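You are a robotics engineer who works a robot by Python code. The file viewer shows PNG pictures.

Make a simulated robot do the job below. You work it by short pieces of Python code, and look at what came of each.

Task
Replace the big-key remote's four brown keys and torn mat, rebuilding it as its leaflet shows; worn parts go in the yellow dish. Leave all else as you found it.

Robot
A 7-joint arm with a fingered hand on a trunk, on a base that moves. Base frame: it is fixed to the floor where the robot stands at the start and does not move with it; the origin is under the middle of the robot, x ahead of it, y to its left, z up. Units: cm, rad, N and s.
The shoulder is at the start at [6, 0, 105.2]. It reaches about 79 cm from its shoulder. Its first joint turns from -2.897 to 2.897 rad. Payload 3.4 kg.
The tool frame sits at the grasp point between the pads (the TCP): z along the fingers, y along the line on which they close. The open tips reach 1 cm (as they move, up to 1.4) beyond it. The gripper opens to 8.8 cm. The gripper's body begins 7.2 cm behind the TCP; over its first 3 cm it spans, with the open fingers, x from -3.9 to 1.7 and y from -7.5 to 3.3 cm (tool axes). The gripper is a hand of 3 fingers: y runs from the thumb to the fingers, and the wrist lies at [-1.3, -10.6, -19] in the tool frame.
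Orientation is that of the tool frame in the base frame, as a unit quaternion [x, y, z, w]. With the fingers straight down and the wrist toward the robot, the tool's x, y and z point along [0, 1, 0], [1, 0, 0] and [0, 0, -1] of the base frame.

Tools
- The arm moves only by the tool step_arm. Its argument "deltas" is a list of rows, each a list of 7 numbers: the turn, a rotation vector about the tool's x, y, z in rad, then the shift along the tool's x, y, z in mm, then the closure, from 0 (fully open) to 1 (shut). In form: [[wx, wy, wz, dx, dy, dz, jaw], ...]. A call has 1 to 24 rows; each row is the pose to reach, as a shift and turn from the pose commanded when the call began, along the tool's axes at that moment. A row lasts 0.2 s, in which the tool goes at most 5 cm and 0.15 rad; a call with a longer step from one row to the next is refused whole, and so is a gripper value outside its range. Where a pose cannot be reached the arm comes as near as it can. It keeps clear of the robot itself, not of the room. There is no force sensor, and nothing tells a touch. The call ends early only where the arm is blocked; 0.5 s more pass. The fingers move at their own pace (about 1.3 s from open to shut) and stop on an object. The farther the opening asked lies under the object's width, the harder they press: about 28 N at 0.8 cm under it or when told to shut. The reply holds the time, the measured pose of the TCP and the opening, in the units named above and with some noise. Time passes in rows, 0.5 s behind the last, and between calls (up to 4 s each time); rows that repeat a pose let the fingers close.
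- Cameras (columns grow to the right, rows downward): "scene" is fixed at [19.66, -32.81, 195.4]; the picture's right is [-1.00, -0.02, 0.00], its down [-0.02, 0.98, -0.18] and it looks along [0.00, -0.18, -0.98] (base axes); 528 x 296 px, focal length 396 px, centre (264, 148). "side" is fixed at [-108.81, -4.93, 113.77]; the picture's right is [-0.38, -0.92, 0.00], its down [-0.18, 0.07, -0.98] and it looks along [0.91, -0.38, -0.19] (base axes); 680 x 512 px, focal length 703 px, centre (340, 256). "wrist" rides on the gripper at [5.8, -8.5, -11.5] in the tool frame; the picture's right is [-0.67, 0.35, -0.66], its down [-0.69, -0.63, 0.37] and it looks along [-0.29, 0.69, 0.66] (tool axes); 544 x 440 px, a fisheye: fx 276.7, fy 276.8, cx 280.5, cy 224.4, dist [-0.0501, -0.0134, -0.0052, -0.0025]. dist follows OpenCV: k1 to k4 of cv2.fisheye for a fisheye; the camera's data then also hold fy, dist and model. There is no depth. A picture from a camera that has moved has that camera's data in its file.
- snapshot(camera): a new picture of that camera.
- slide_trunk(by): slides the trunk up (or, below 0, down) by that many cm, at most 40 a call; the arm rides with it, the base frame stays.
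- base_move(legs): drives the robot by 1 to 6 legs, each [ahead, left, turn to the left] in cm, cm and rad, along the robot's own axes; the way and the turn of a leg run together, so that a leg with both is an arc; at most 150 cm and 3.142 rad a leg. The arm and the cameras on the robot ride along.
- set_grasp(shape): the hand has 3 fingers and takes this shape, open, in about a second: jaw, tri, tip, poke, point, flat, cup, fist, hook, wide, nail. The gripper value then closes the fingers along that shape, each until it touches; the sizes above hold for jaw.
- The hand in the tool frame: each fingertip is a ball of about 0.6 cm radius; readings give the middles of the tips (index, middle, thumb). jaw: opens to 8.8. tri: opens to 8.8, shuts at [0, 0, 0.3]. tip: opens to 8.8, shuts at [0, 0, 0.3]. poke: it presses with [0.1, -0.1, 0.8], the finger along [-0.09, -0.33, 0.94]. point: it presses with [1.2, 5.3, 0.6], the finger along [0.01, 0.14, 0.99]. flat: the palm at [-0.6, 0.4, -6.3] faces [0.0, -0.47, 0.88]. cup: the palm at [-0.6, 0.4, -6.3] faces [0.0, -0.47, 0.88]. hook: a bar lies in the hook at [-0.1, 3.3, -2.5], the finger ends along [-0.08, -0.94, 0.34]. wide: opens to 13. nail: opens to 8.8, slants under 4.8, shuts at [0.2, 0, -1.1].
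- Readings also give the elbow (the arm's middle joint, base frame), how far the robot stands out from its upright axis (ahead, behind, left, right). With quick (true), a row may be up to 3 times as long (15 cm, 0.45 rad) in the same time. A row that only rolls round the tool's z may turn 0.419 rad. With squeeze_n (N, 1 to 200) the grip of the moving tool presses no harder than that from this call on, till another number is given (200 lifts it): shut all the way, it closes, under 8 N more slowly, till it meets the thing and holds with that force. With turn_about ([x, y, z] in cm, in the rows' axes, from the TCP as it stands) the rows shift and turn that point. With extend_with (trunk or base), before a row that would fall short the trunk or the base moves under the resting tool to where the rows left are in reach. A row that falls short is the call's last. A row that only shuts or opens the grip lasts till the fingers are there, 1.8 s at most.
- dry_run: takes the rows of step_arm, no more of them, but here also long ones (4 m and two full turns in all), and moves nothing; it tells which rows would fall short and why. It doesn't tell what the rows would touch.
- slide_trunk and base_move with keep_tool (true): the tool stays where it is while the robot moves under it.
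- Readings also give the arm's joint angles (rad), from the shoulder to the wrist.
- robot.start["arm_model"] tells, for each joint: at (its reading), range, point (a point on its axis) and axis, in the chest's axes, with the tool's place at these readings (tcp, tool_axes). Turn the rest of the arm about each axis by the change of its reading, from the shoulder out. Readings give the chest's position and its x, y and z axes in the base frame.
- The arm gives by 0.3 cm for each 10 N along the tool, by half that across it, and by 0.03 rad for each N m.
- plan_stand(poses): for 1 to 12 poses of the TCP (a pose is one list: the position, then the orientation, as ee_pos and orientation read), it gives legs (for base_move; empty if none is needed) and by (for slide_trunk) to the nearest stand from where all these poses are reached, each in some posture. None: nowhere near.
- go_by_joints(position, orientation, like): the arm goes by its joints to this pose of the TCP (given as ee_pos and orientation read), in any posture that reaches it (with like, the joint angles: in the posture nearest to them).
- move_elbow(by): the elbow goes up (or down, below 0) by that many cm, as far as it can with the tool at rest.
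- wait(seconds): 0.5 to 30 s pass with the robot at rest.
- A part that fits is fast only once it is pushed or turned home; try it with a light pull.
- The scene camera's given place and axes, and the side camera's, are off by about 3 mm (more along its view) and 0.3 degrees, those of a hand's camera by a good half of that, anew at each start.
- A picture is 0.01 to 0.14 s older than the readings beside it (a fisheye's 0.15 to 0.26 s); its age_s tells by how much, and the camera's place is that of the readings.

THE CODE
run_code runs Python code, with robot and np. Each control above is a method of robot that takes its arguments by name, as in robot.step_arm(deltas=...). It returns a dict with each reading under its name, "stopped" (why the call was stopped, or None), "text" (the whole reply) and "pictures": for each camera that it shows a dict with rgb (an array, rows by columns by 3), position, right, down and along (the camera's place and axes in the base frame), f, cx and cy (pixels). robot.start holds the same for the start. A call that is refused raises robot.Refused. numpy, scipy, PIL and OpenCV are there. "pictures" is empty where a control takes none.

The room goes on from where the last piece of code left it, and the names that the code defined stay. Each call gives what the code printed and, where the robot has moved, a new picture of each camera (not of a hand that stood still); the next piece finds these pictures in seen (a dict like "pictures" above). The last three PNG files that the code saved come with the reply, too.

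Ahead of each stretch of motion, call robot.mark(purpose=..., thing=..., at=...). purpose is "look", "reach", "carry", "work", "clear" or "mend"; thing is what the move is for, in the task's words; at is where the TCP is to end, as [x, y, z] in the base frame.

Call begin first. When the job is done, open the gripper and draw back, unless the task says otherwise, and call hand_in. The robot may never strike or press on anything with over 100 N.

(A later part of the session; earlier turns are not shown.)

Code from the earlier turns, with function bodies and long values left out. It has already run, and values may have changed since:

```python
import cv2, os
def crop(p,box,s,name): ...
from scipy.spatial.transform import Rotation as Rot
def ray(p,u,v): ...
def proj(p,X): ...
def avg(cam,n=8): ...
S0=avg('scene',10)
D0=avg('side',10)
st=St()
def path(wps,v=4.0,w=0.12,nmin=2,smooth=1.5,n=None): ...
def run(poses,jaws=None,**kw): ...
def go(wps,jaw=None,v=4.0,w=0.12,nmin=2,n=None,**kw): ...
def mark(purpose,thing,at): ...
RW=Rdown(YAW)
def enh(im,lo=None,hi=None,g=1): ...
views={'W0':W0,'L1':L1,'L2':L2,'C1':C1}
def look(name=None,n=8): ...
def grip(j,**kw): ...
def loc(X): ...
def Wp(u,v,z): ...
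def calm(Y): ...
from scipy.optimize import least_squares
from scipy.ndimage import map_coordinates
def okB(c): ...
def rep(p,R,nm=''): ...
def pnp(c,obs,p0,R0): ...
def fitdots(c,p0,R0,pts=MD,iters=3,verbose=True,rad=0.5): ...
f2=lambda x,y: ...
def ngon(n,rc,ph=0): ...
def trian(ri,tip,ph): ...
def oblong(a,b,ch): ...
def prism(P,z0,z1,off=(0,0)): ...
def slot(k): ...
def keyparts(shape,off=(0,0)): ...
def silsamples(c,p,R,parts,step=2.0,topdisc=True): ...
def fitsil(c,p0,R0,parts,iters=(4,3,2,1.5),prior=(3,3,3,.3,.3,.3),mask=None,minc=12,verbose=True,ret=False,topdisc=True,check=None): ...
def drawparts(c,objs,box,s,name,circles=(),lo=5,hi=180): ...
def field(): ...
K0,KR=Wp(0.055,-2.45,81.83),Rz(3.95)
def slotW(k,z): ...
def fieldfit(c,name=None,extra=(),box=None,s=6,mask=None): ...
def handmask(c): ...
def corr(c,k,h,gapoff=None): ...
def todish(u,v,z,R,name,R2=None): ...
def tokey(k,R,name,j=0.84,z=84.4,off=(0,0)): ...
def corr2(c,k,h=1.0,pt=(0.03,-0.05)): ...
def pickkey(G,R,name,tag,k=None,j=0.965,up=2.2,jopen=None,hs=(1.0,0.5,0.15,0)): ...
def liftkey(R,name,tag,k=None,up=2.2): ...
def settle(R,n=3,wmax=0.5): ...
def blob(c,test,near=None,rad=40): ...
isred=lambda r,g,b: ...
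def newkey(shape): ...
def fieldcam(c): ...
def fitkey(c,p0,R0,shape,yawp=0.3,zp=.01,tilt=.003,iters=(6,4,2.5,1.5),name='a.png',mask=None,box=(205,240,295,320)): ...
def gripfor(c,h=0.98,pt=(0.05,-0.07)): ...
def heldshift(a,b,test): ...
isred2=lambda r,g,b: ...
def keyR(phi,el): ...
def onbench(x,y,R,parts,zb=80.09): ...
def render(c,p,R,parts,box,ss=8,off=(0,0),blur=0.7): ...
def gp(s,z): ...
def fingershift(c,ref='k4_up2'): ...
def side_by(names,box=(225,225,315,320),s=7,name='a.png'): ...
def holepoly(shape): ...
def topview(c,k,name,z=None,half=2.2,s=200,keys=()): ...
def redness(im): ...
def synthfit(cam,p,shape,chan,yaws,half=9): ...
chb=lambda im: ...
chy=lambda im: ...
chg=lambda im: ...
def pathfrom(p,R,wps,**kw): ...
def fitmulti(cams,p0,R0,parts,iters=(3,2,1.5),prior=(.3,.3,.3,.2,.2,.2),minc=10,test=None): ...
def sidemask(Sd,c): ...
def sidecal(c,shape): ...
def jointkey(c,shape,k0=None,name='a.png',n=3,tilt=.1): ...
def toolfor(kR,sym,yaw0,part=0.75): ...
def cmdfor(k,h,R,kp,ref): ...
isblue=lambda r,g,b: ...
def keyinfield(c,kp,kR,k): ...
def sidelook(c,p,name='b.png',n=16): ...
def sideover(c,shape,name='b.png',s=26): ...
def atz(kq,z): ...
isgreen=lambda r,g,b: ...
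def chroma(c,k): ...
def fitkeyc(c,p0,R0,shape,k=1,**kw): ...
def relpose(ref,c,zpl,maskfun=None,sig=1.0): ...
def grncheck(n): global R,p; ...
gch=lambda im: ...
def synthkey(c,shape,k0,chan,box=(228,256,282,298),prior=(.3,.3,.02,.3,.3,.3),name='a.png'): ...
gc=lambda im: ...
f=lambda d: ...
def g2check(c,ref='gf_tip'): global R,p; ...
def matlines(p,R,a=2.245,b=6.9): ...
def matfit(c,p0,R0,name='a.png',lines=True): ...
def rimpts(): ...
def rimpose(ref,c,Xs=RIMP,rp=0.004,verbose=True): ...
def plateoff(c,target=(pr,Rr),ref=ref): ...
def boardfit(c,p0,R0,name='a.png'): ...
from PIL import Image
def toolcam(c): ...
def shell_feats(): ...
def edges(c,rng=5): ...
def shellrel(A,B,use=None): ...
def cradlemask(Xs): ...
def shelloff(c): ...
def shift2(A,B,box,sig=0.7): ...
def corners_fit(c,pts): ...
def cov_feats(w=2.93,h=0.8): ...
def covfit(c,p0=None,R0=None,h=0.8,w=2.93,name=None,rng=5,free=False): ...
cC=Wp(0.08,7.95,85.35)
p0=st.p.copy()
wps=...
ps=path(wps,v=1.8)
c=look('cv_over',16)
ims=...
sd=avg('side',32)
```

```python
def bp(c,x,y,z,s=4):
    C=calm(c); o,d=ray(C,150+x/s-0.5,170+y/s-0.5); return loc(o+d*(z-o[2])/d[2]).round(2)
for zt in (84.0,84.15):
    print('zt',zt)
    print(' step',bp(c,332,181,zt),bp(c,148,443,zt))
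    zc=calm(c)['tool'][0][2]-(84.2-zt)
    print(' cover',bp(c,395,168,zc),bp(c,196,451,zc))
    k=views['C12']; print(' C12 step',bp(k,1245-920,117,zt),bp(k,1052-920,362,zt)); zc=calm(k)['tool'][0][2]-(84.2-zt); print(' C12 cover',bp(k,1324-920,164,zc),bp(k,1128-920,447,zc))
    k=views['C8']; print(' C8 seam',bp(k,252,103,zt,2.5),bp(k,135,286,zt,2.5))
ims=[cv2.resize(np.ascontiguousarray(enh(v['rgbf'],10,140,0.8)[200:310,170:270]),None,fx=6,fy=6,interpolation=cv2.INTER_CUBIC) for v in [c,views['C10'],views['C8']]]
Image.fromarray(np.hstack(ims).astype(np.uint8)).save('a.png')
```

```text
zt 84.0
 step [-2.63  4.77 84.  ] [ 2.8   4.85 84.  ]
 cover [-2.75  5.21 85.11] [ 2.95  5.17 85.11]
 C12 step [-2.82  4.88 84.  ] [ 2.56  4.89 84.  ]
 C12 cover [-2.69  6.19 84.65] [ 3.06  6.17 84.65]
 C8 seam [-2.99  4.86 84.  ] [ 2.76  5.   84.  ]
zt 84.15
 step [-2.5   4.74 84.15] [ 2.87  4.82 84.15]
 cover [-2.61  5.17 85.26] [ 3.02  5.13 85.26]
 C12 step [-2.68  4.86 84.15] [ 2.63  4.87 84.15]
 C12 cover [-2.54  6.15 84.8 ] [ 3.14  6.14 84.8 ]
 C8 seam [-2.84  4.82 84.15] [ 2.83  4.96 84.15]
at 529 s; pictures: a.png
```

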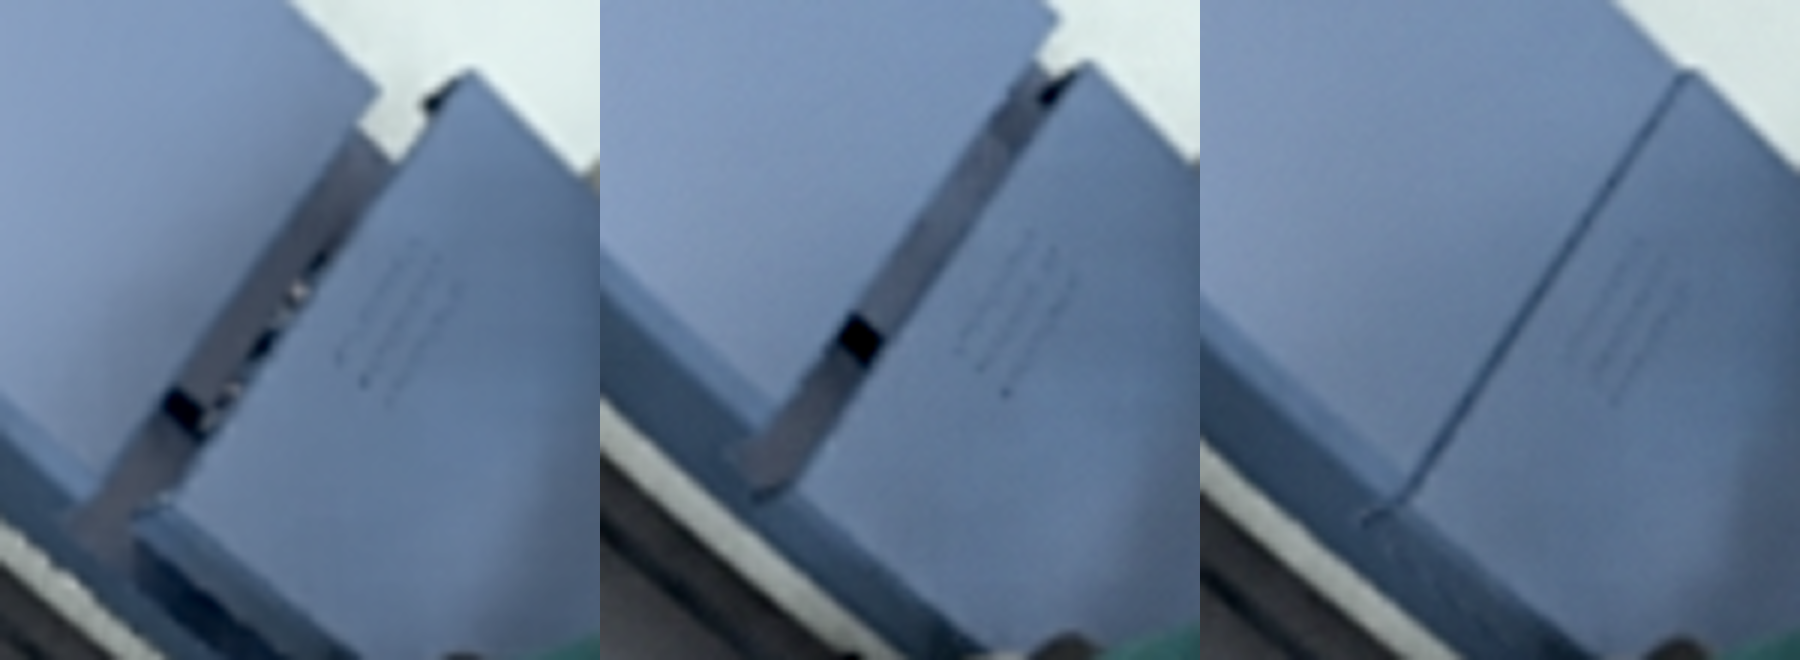

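```python
r=go([(st.p+KR@np.array([0,-0.17,-0.85]),None)],v=0.3,squeeze_n=10)
c=look('cv_over2',16)
print(loc(calm(c)['tool'][0]))
ims=[cv2.resize(np.ascontiguousarray(enh(v['rgbf'],10,140,0.8)[200:330,170:270]),None,fx=6,fy=6,interpolation=cv2.INTER_CUBIC) for v in [c,views['C10'],views['C8']]]
Image.fromarray(np.hstack(ims).astype(np.uint8)).save('a.png')
sd=avg('side',32)
A=enh(sd['rgbf'],10,200,0.8)[245:295,250:330]; B=enh(D0['rgbf'],10,200,0.8)[245:295,250:330]
Image.fromarray(np.vstack([A,B]).astype(np.uint8)).resize((960,1200),Image.BICUBIC).save('b.png')
```

```text
t 529.9 p [ 24.82 -48.03  84.44] err [-0.242 -0.092 -0.06 ] rerr [0.003 0.    0.001] yaw -176.4 w 5.23 stop None q [-1.845, 0.937, -1.299, 2.316, 0.419, 0.937, 1.752] chest [16.57, -17.13, 105.16]
cam-tool [ 24.917 -48.084  84.532] err [-0.145 -0.146  0.032] rot [0.002 0.001 0.001] tips [[0.55, 3.09, 0.33], [-0.93, 3.18, 0.32], [0.04, -3.5, 0.3]]
[-0.12   7.674 84.486]
at 537 s; pictures: scene, wrist, side, a.png, b.png
```

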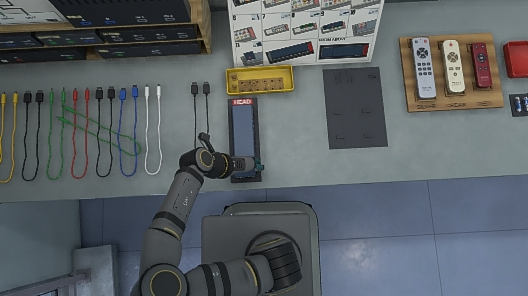

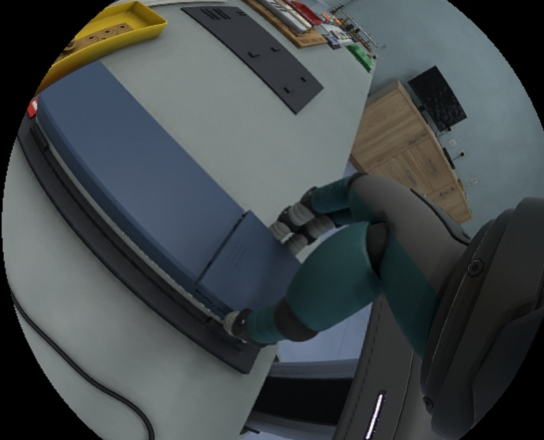

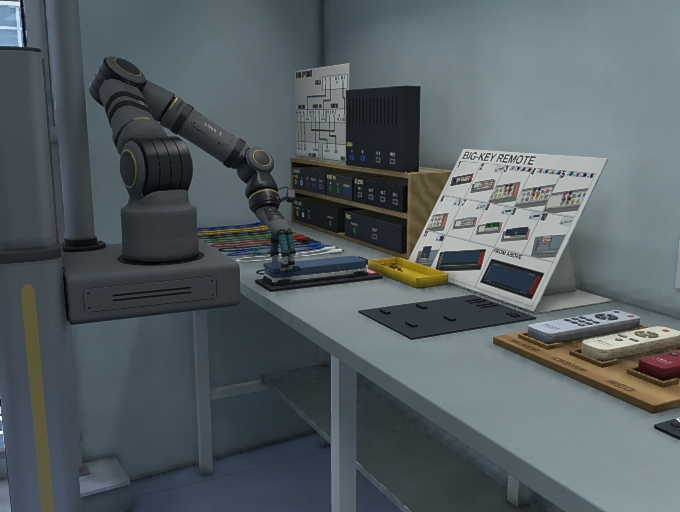

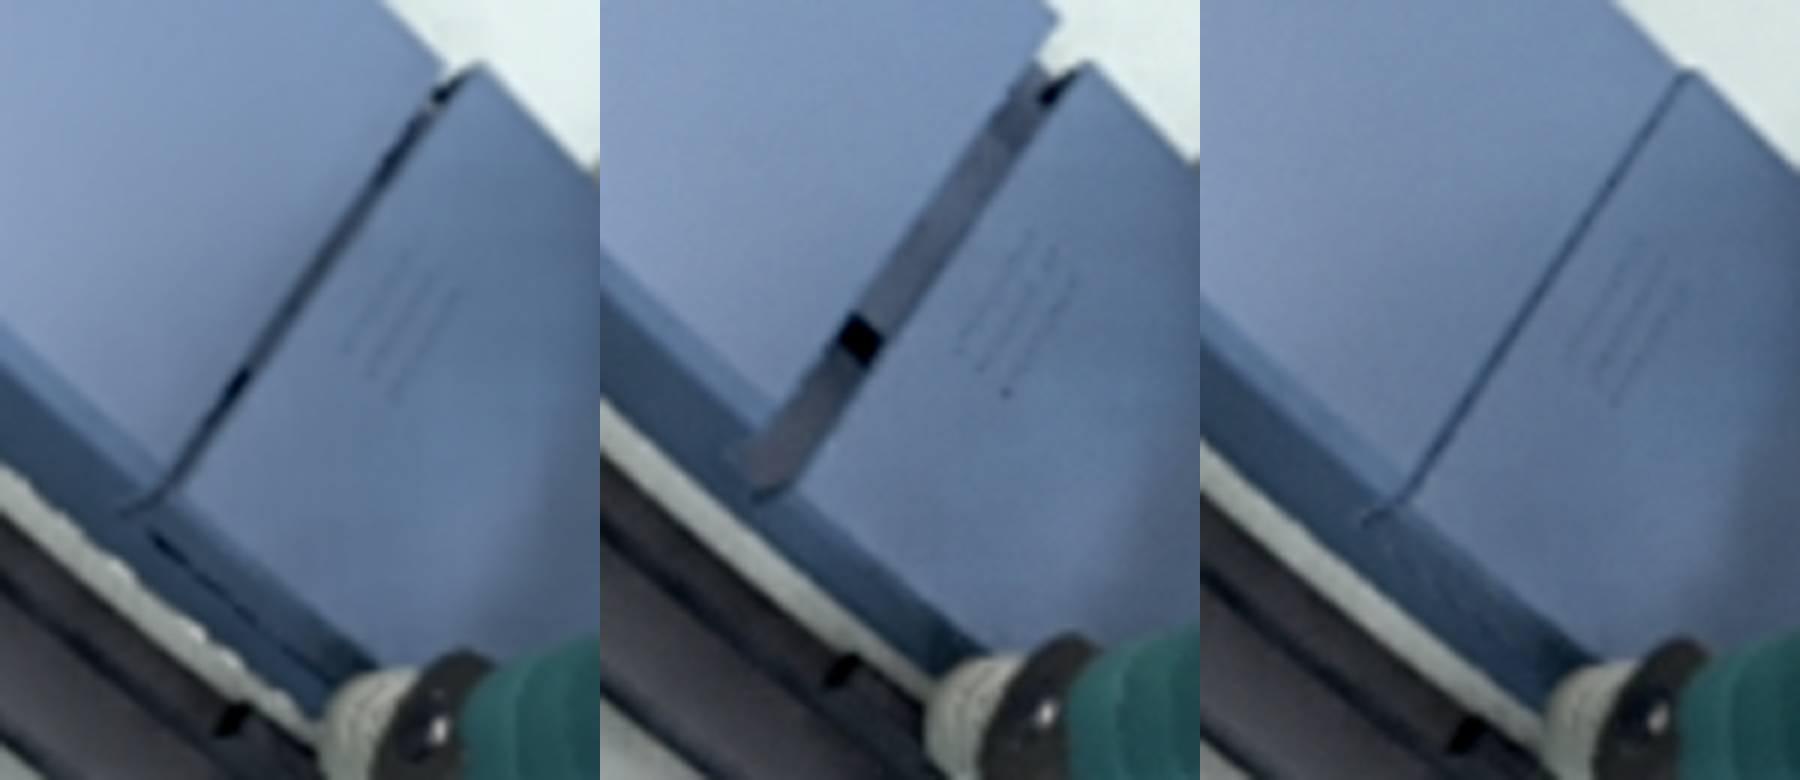

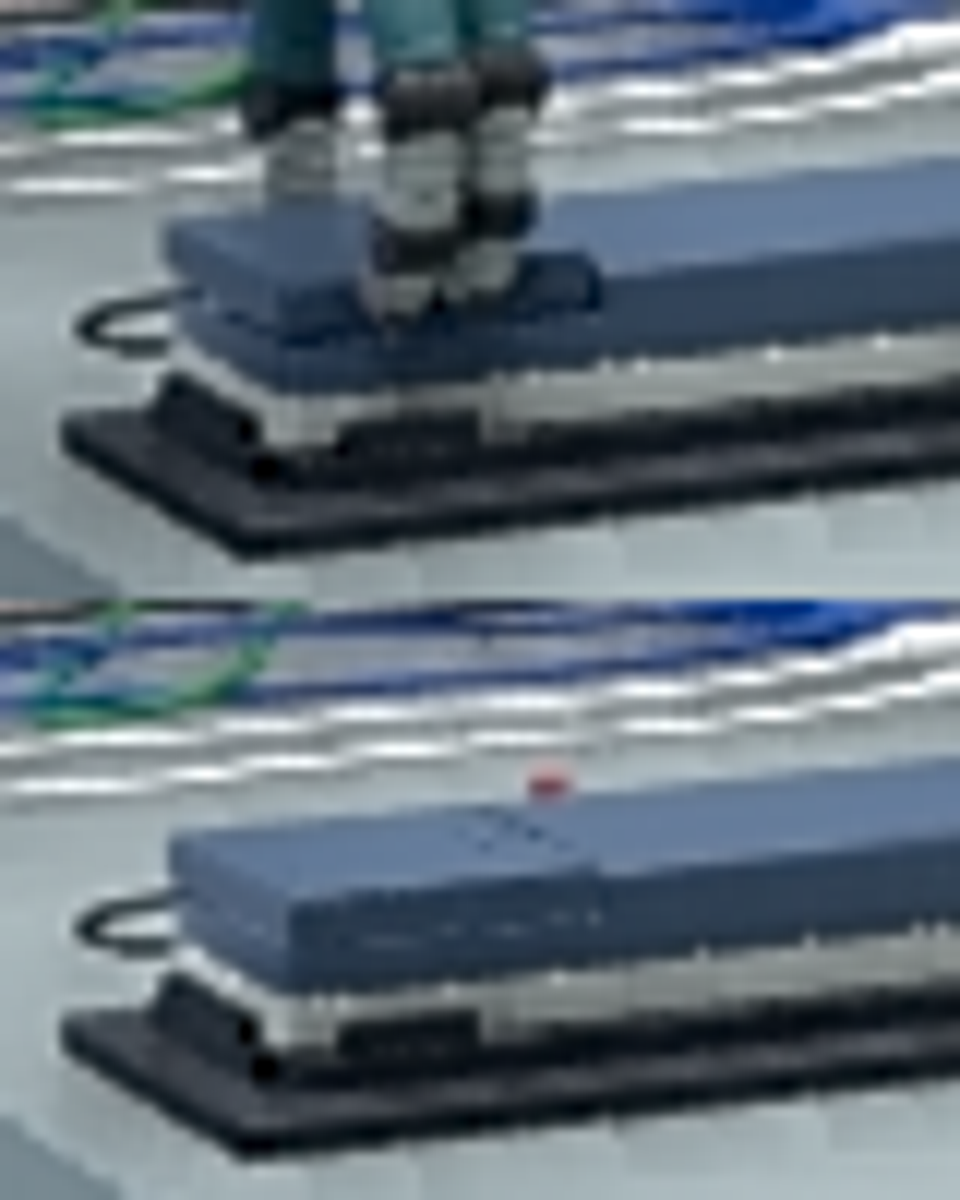

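```python
r=go([(st.p+KR@np.array([0.1,-0.08,-0.45]),None)],v=0.2,squeeze_n=10)
c=look('cv_on',16)
print(loc(calm(c)['tool'][0]))
ims=[cv2.resize(np.ascontiguousarray(enh(v['rgbf'],10,140,0.8)[200:330,170:270]),None,fx=6,fy=6,interpolation=cv2.INTER_CUBIC) for v in [c,views['C6'],views['C8']]]
Image.fromarray(np.hstack(ims).astype(np.uint8)).save('a.png')
sd=avg('side',32)
A=enh(sd['rgbf'],10,200,0.8)[245:295,250:330]; B=enh(D0['rgbf'],10,200,0.8)[245:295,250:330]
Image.fromarray(np.vstack([A,B]).astype(np.uint8)).resize((960,1200),Image.BICUBIC).save('b.png')
print(shift2(D0,sd,(261,262,270,276)))
```

```text
t 538.1 p [ 24.94 -48.09  84.12] err [-0.228 -0.079  0.07 ] rerr [0.    0.    0.001] yaw -176.4 w 4.91 stop None q [-1.833, 0.944, -1.283, 2.311, 0.428, 0.93, 1.756] chest [16.54, -17.02, 105.15]
cam-tool [ 24.926 -48.099  83.988] err [-0.241 -0.088 -0.062] rot [-0.002  0.001  0.003] tips [[0.43, 3.18, 0.33], [-0.9, 3.1, 0.27], [-0.01, -3.13, 0.2]]
[-0.058  7.632 84.054]
[-0.04  0.    1.14]
at 543 s; pictures: scene, wrist, side, a.png, b.png
```

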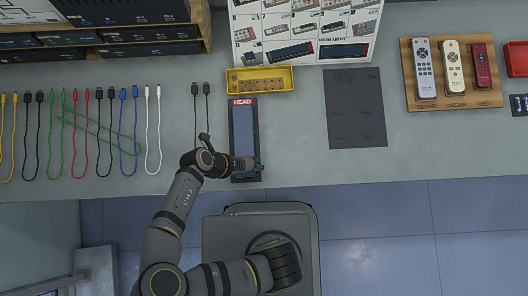

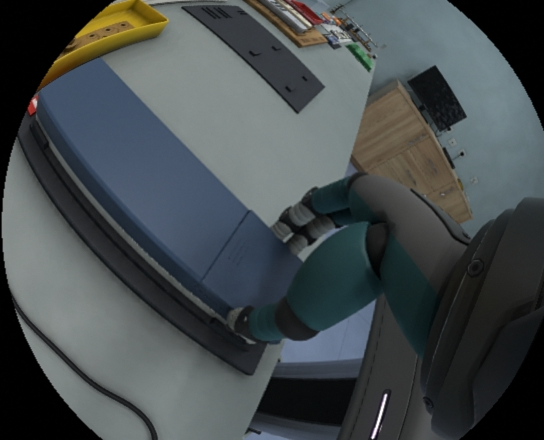

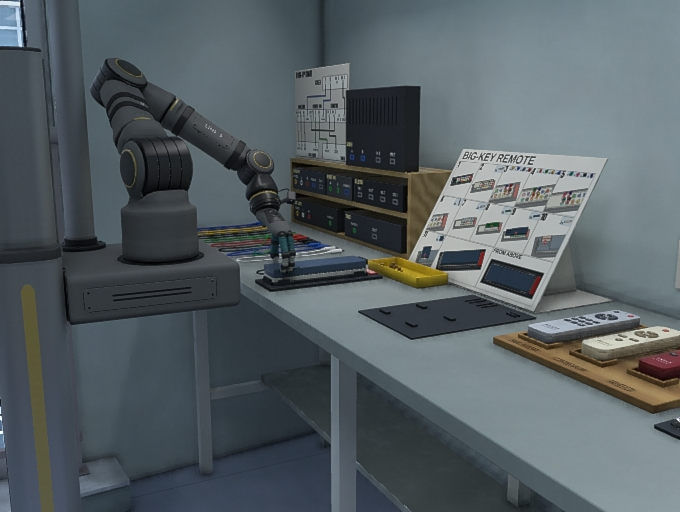

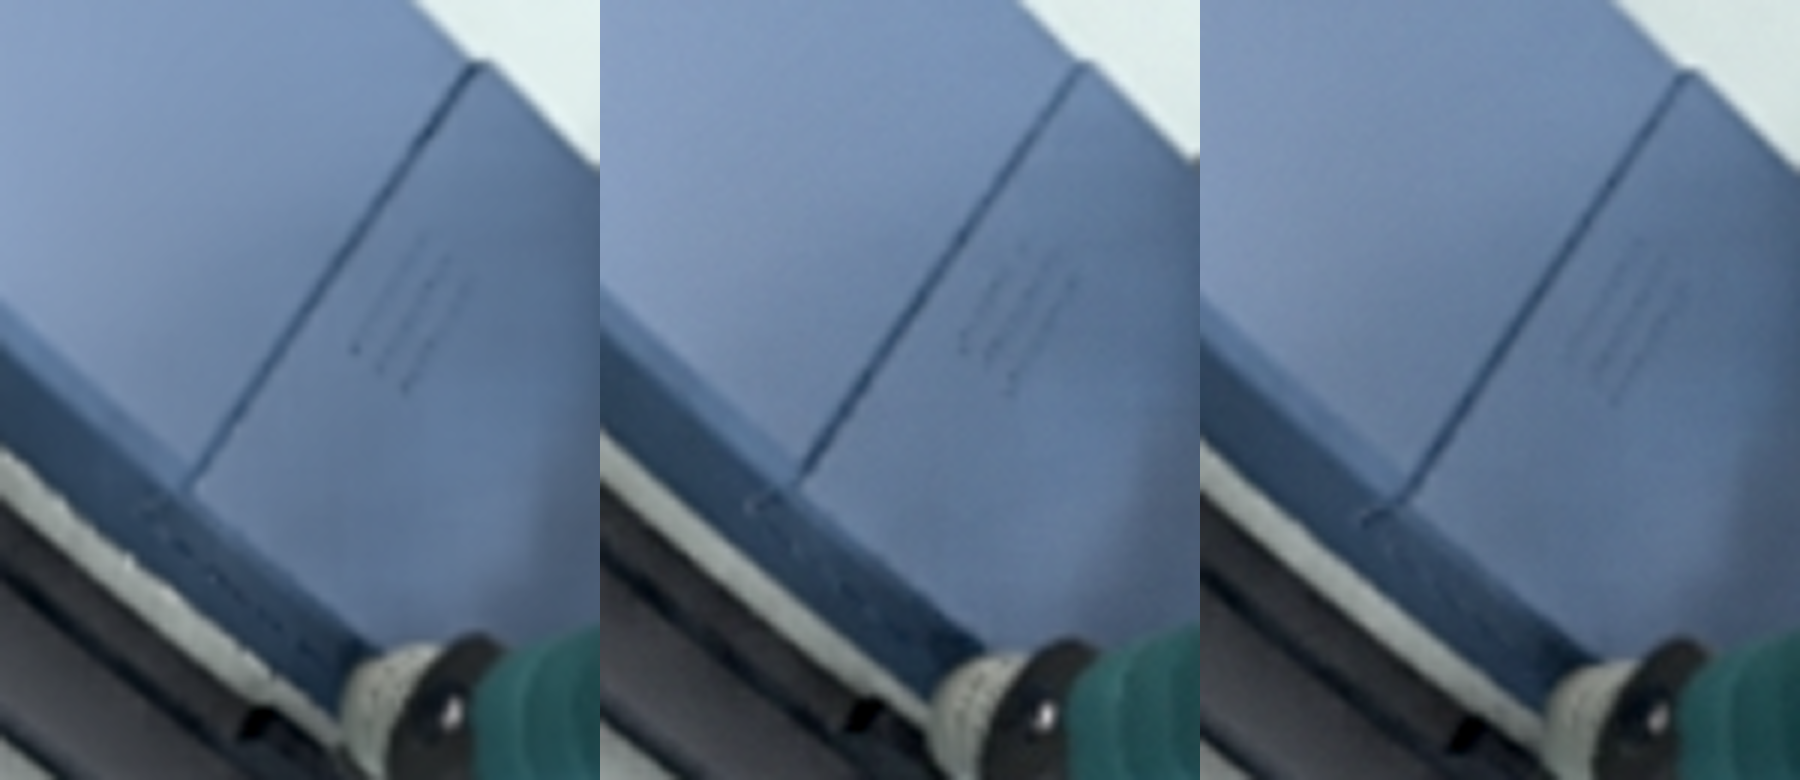

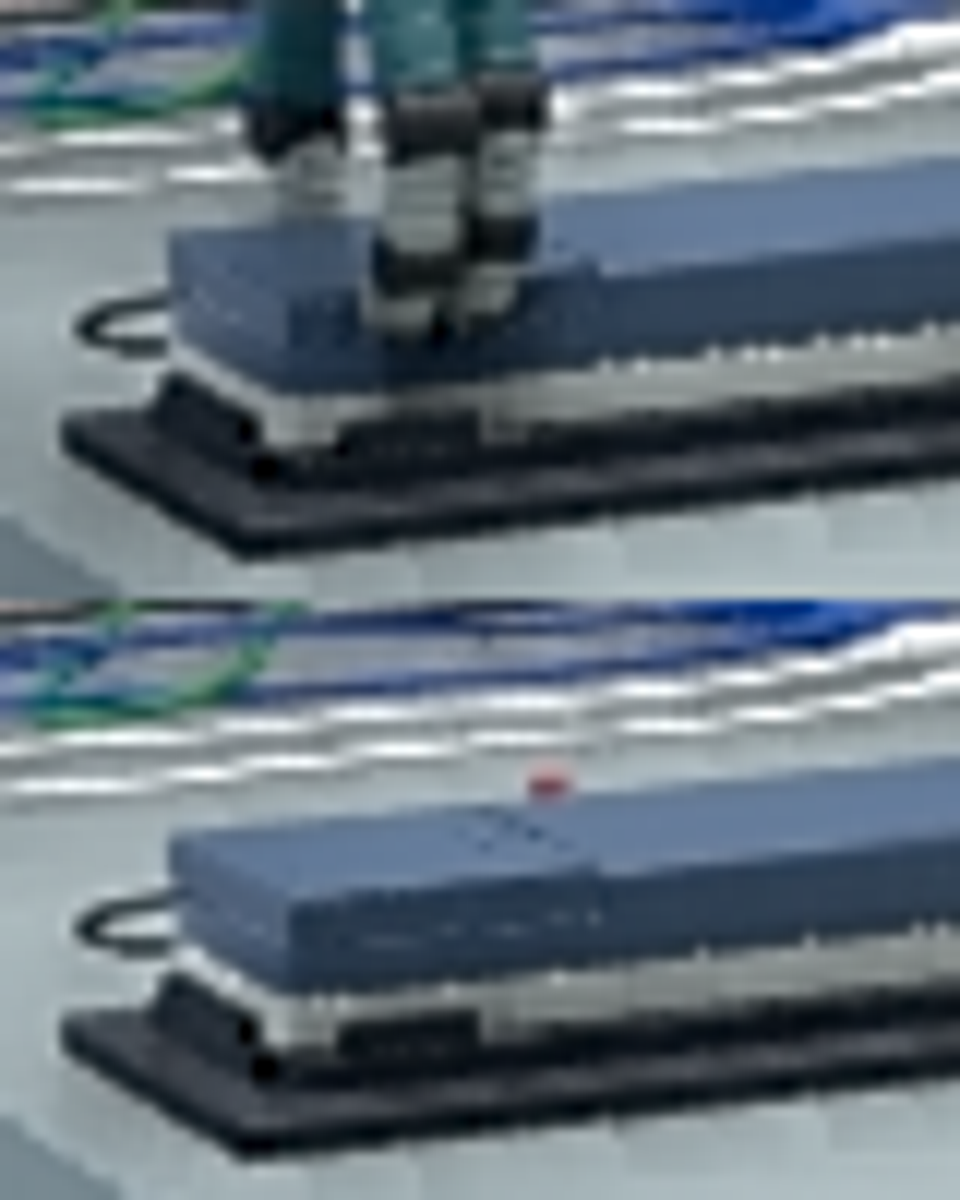

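```python
pS=st.p.copy()
mark('work','battery cover',pS-np.array([0,0,0.4]))
r=go([(pS-np.array([0,0,0.4]),None)],v=0.2,squeeze_n=10)
r=go([(pS+np.array([0,0,0.65]),None)],v=0.35,squeeze_n=10)
c=look('cv_pull',12)
sd=avg('side',24)
ims=[cv2.resize(np.ascontiguousarray(enh(v['rgbf'],10,140,0.8)[200:380,170:290]),None,fx=5,fy=5,interpolation=cv2.INTER_CUBIC) for v in [c,views['cv_on'],views['C7']]]
Image.fromarray(np.hstack(ims).astype(np.uint8)).save('a.png')
A=enh(sd['rgbf'],10,200,0.8)[240:300,250:390]; B=enh(D0['rgbf'],10,200,0.8)[240:300,250:390]
Image.fromarray(np.vstack([A,B]).astype(np.uint8)).resize((1400,1200),Image.BICUBIC).save('b.png')
```

```text
t 544.5 p [ 24.93 -48.02  83.86] err [-0.238 -0.009  0.21 ] rerr [-0.001  0.001  0.004] yaw -176.5 w 4.88 stop None q [-1.826, 0.949, -1.274, 2.307, 0.429, 0.927, 1.758] chest [16.53, -17.01, 105.16]
t 546.7 p [ 25.05 -47.97  84.56] err [-0.118  0.041 -0.14 ] rerr [0.    0.    0.002] yaw -176.4 w 4.73 stop None q [-1.843, 0.937, -1.3, 2.307, 0.415, 0.946, 1.756] chest [16.59, -17.04, 105.15]
cam-tool [ 25.018 -47.997  84.573] err [-0.15   0.015 -0.127] rot [-0.     0.001  0.004] tips [[0.47, 3.04, 0.25], [-0.89, 2.97, 0.33], [-0.01, -3.13, 0.2]]
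at 549 s; pictures: scene, wrist, side, a.png, b.png
```

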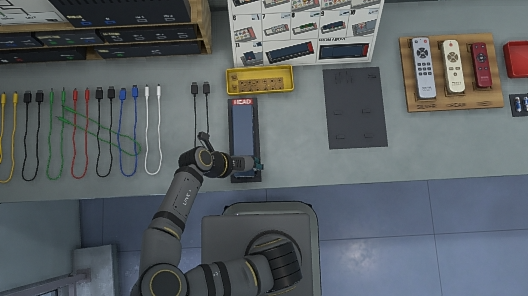

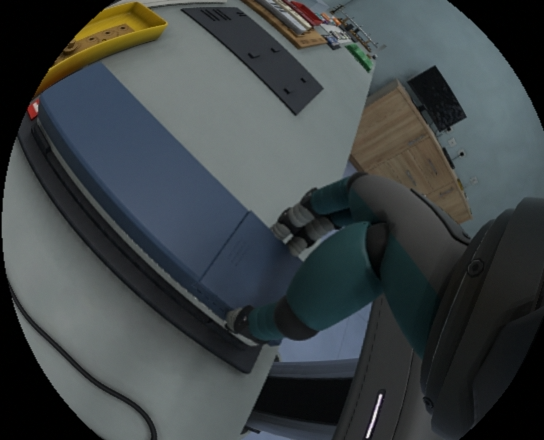

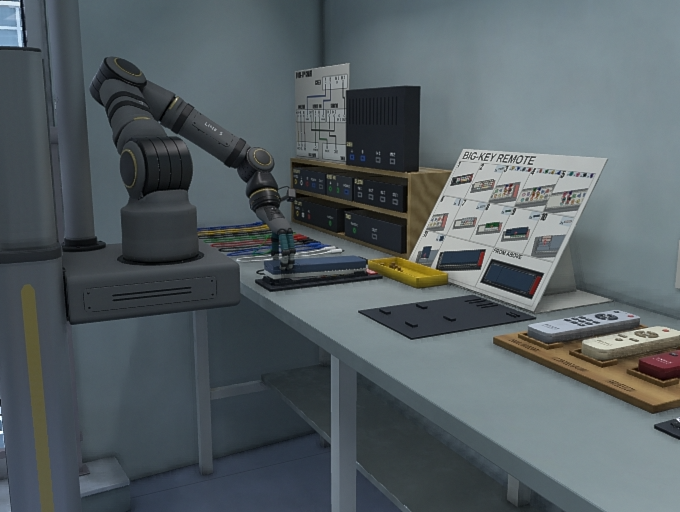

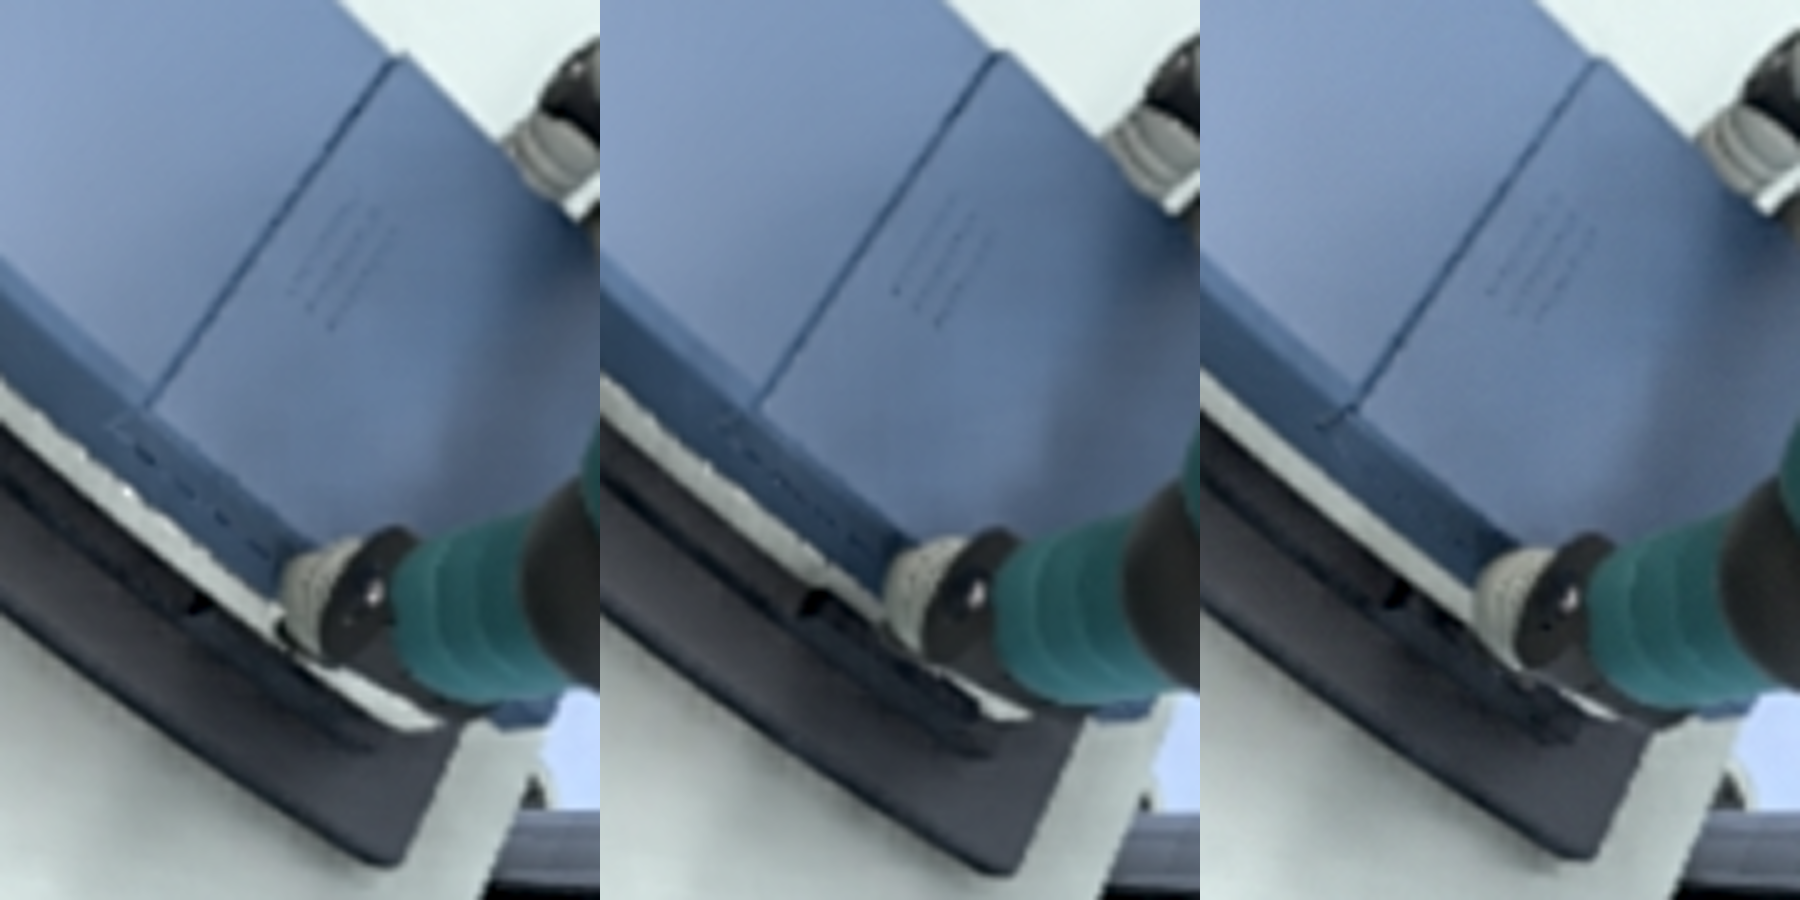

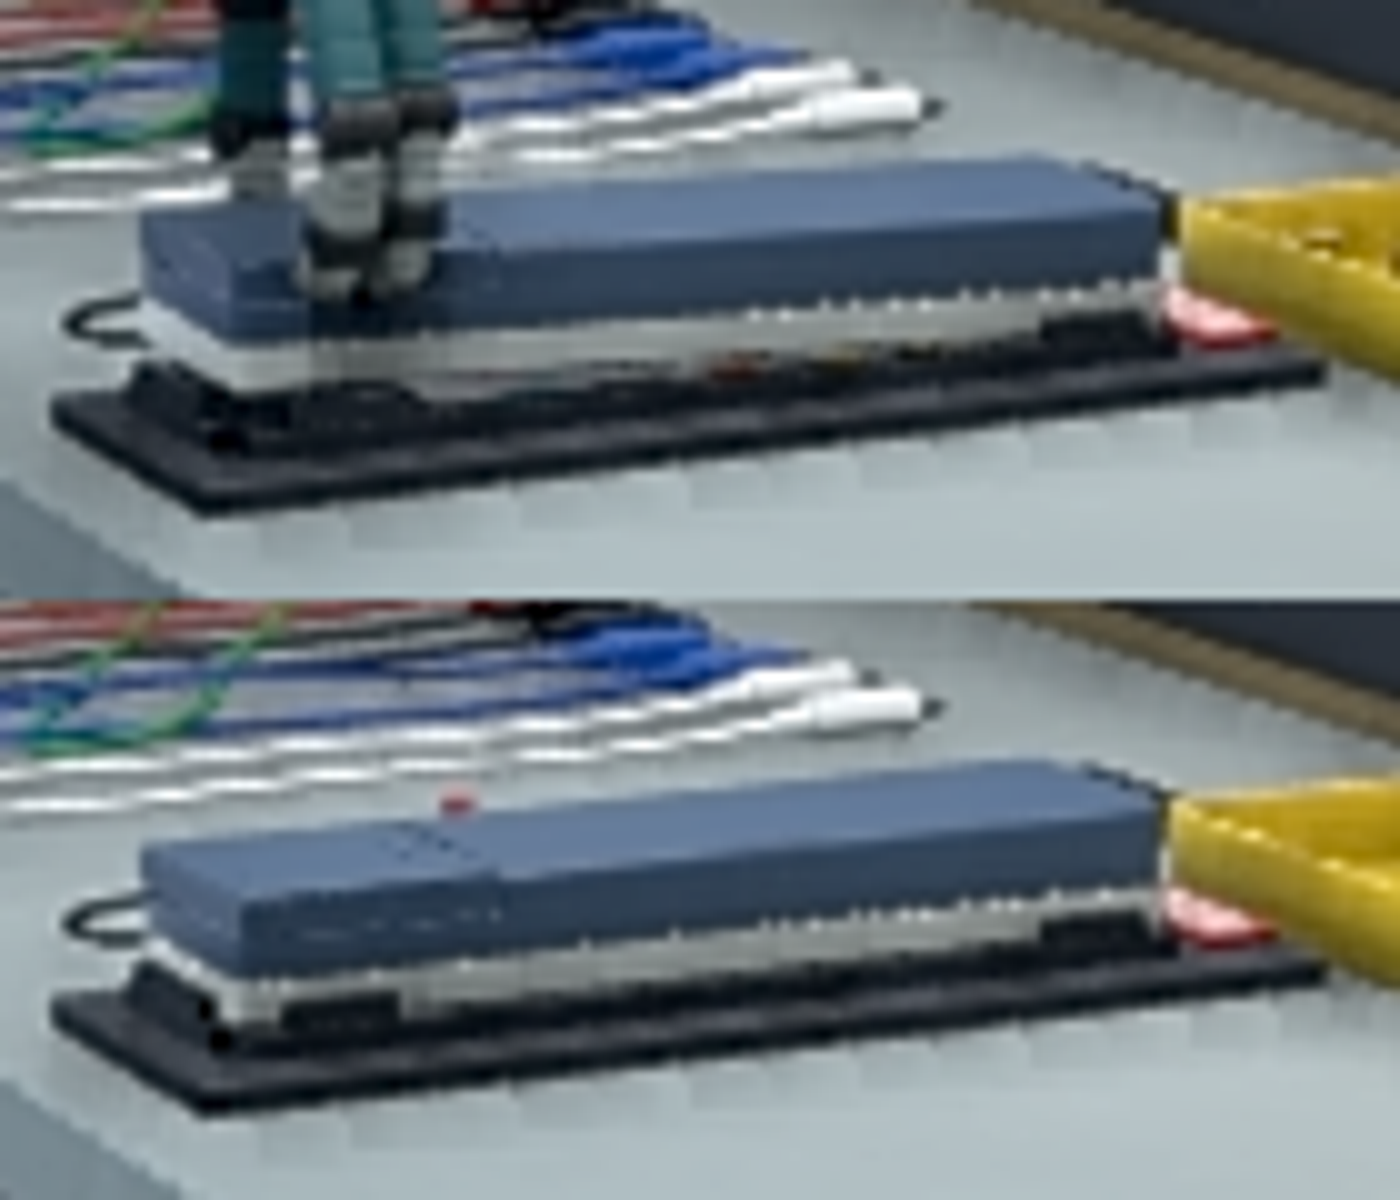

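```python
r=go([(pS+np.array([0,0,0.0]),None)],v=0.3,squeeze_n=10)
mark('clear','battery cover',st.p)
r=grip(0.2)
c=look('cv_open',32)
sd=avg('side',64); sc=avg('scene',32)
print(loc(calm(c)['tool'][0]),loc(calm(views['C2'])['tool'][0]))
ims=[cv2.resize(np.ascontiguousarray(enh(v['rgbf'],10,140,0.8)[200:330,170:290]),None,fx=7,fy=7,interpolation=cv2.INTER_CUBIC) for v in [c,views['C2']]]
Image.fromarray(np.hstack(ims).astype(np.uint8)).save('a.png')
A=enh(sd['rgbf'],10,200,0.8)[245:295,250:330]; B=enh(D0['rgbf'],10,200,0.8)[245:295,250:330]
Image.fromarray(np.vstack([A,B]).astype(np.uint8)).resize((960,1200),Image.BICUBIC).save('b.png')
for nm,box in [('cover tail',(261,262,270,272)),('head top corner',(345,253,366,267)),('seam head',(335,266,352,274)),('seam tail',(268,273,296,281))]: print(nm,shift2(D0,sd,box))
```

```text
t 550.1 p [ 24.95 -48.14  84.33] err [-0.218 -0.129  0.28 ] rerr [0.007 0.002 0.005] yaw -176.6 w 4.72 stop None q [-1.831, 0.935, -1.29, 2.313, 0.426, 0.93, 1.751] chest [16.57, -17.01, 105.15]
t 552.0 p [ 24.96 -48.06  83.98] err [-0.208 -0.049 -0.07 ] rerr [ 0.003 -0.003  0.002] yaw -176.4 w 6.98 stop None q [-1.826, 0.946, -1.274, 2.307, 0.429, 0.925, 1.754] chest [16.58, -17.06, 105.13]
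cam-tool [ 25.053 -48.139  83.771] err [-0.115 -0.128 -0.279] rot [ 0.001 -0.     0.001] tips [[0.51, 4.12, 0.3], [-0.97, 4.05, 0.32], [-0.12, -4.25, 0.26]]
[ 0.014  7.623 83.875] [-0.008  7.454 84.342]
cover tail [ 0.11 -0.02  1.13]
head top corner [ 0.01 -0.    1.04]
seam head [-0.07 -0.05  1.18]
seam tail [ 0.04 -0.02  1.23]
at 552 s; pictures: scene, wrist, side, a.png, b.png
```

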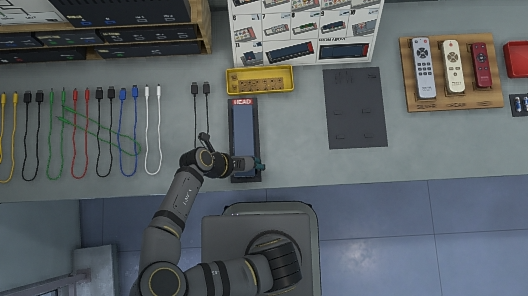

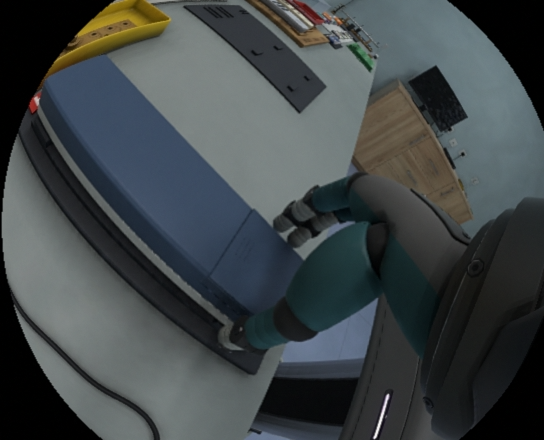

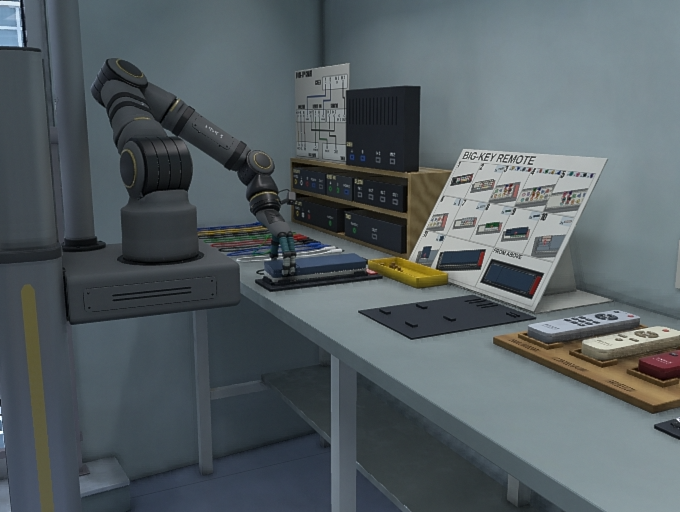

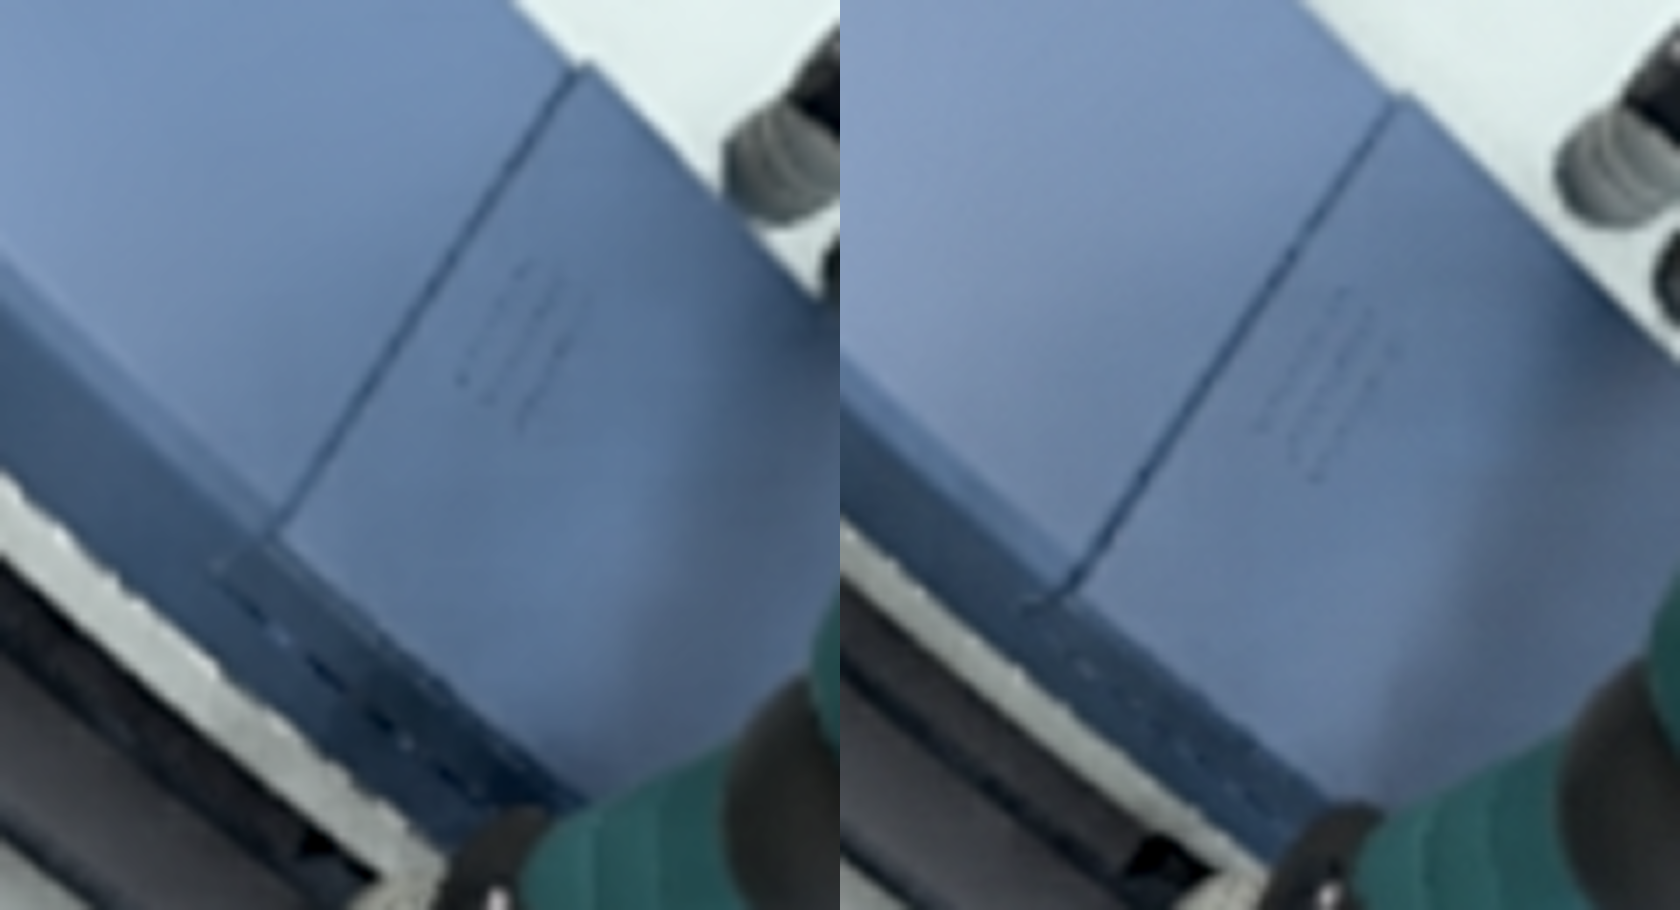

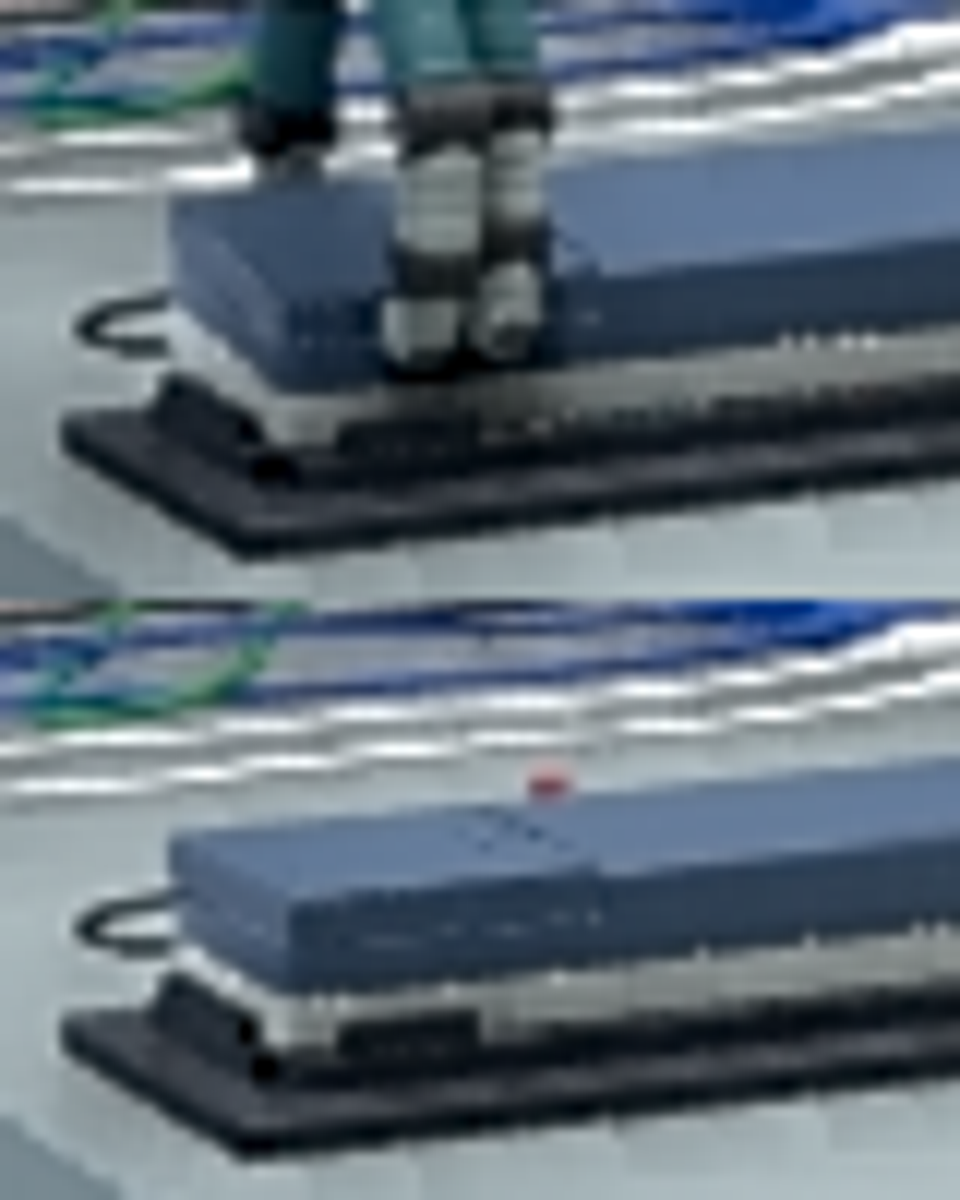

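```python
A=enh(sd['rgbf'],10,200,0.8)[240:300,250:390]; B=enh(D0['rgbf'],10,200,0.8)[240:300,250:390]
Image.fromarray(np.vstack([A,B]).astype(np.uint8)).resize((1400,1200),Image.BICUBIC).save('b.png')
ims=[cv2.resize(np.ascontiguousarray(enh(v['rgbf'],5,130,0.7)[50:400,10:300]),None,fx=3.3,fy=3.3,interpolation=cv2.INTER_CUBIC) for v in [c,views['cv_on']]]
Image.fromarray(np.hstack(ims).astype(np.uint8)).save('a.png')
A=enh(sc['rgbf'],10,200,0.8)[92:188,222:268]; B=enh(S0['rgbf'],10,200,0.8)[92:188,222:268]
Image.fromarray(np.hstack([A,B]).astype(np.uint8)).resize((1104,1152),Image.BICUBIC).save('c.png')
```

```text
at 552 s; pictures: b.png, a.png, c.png
```

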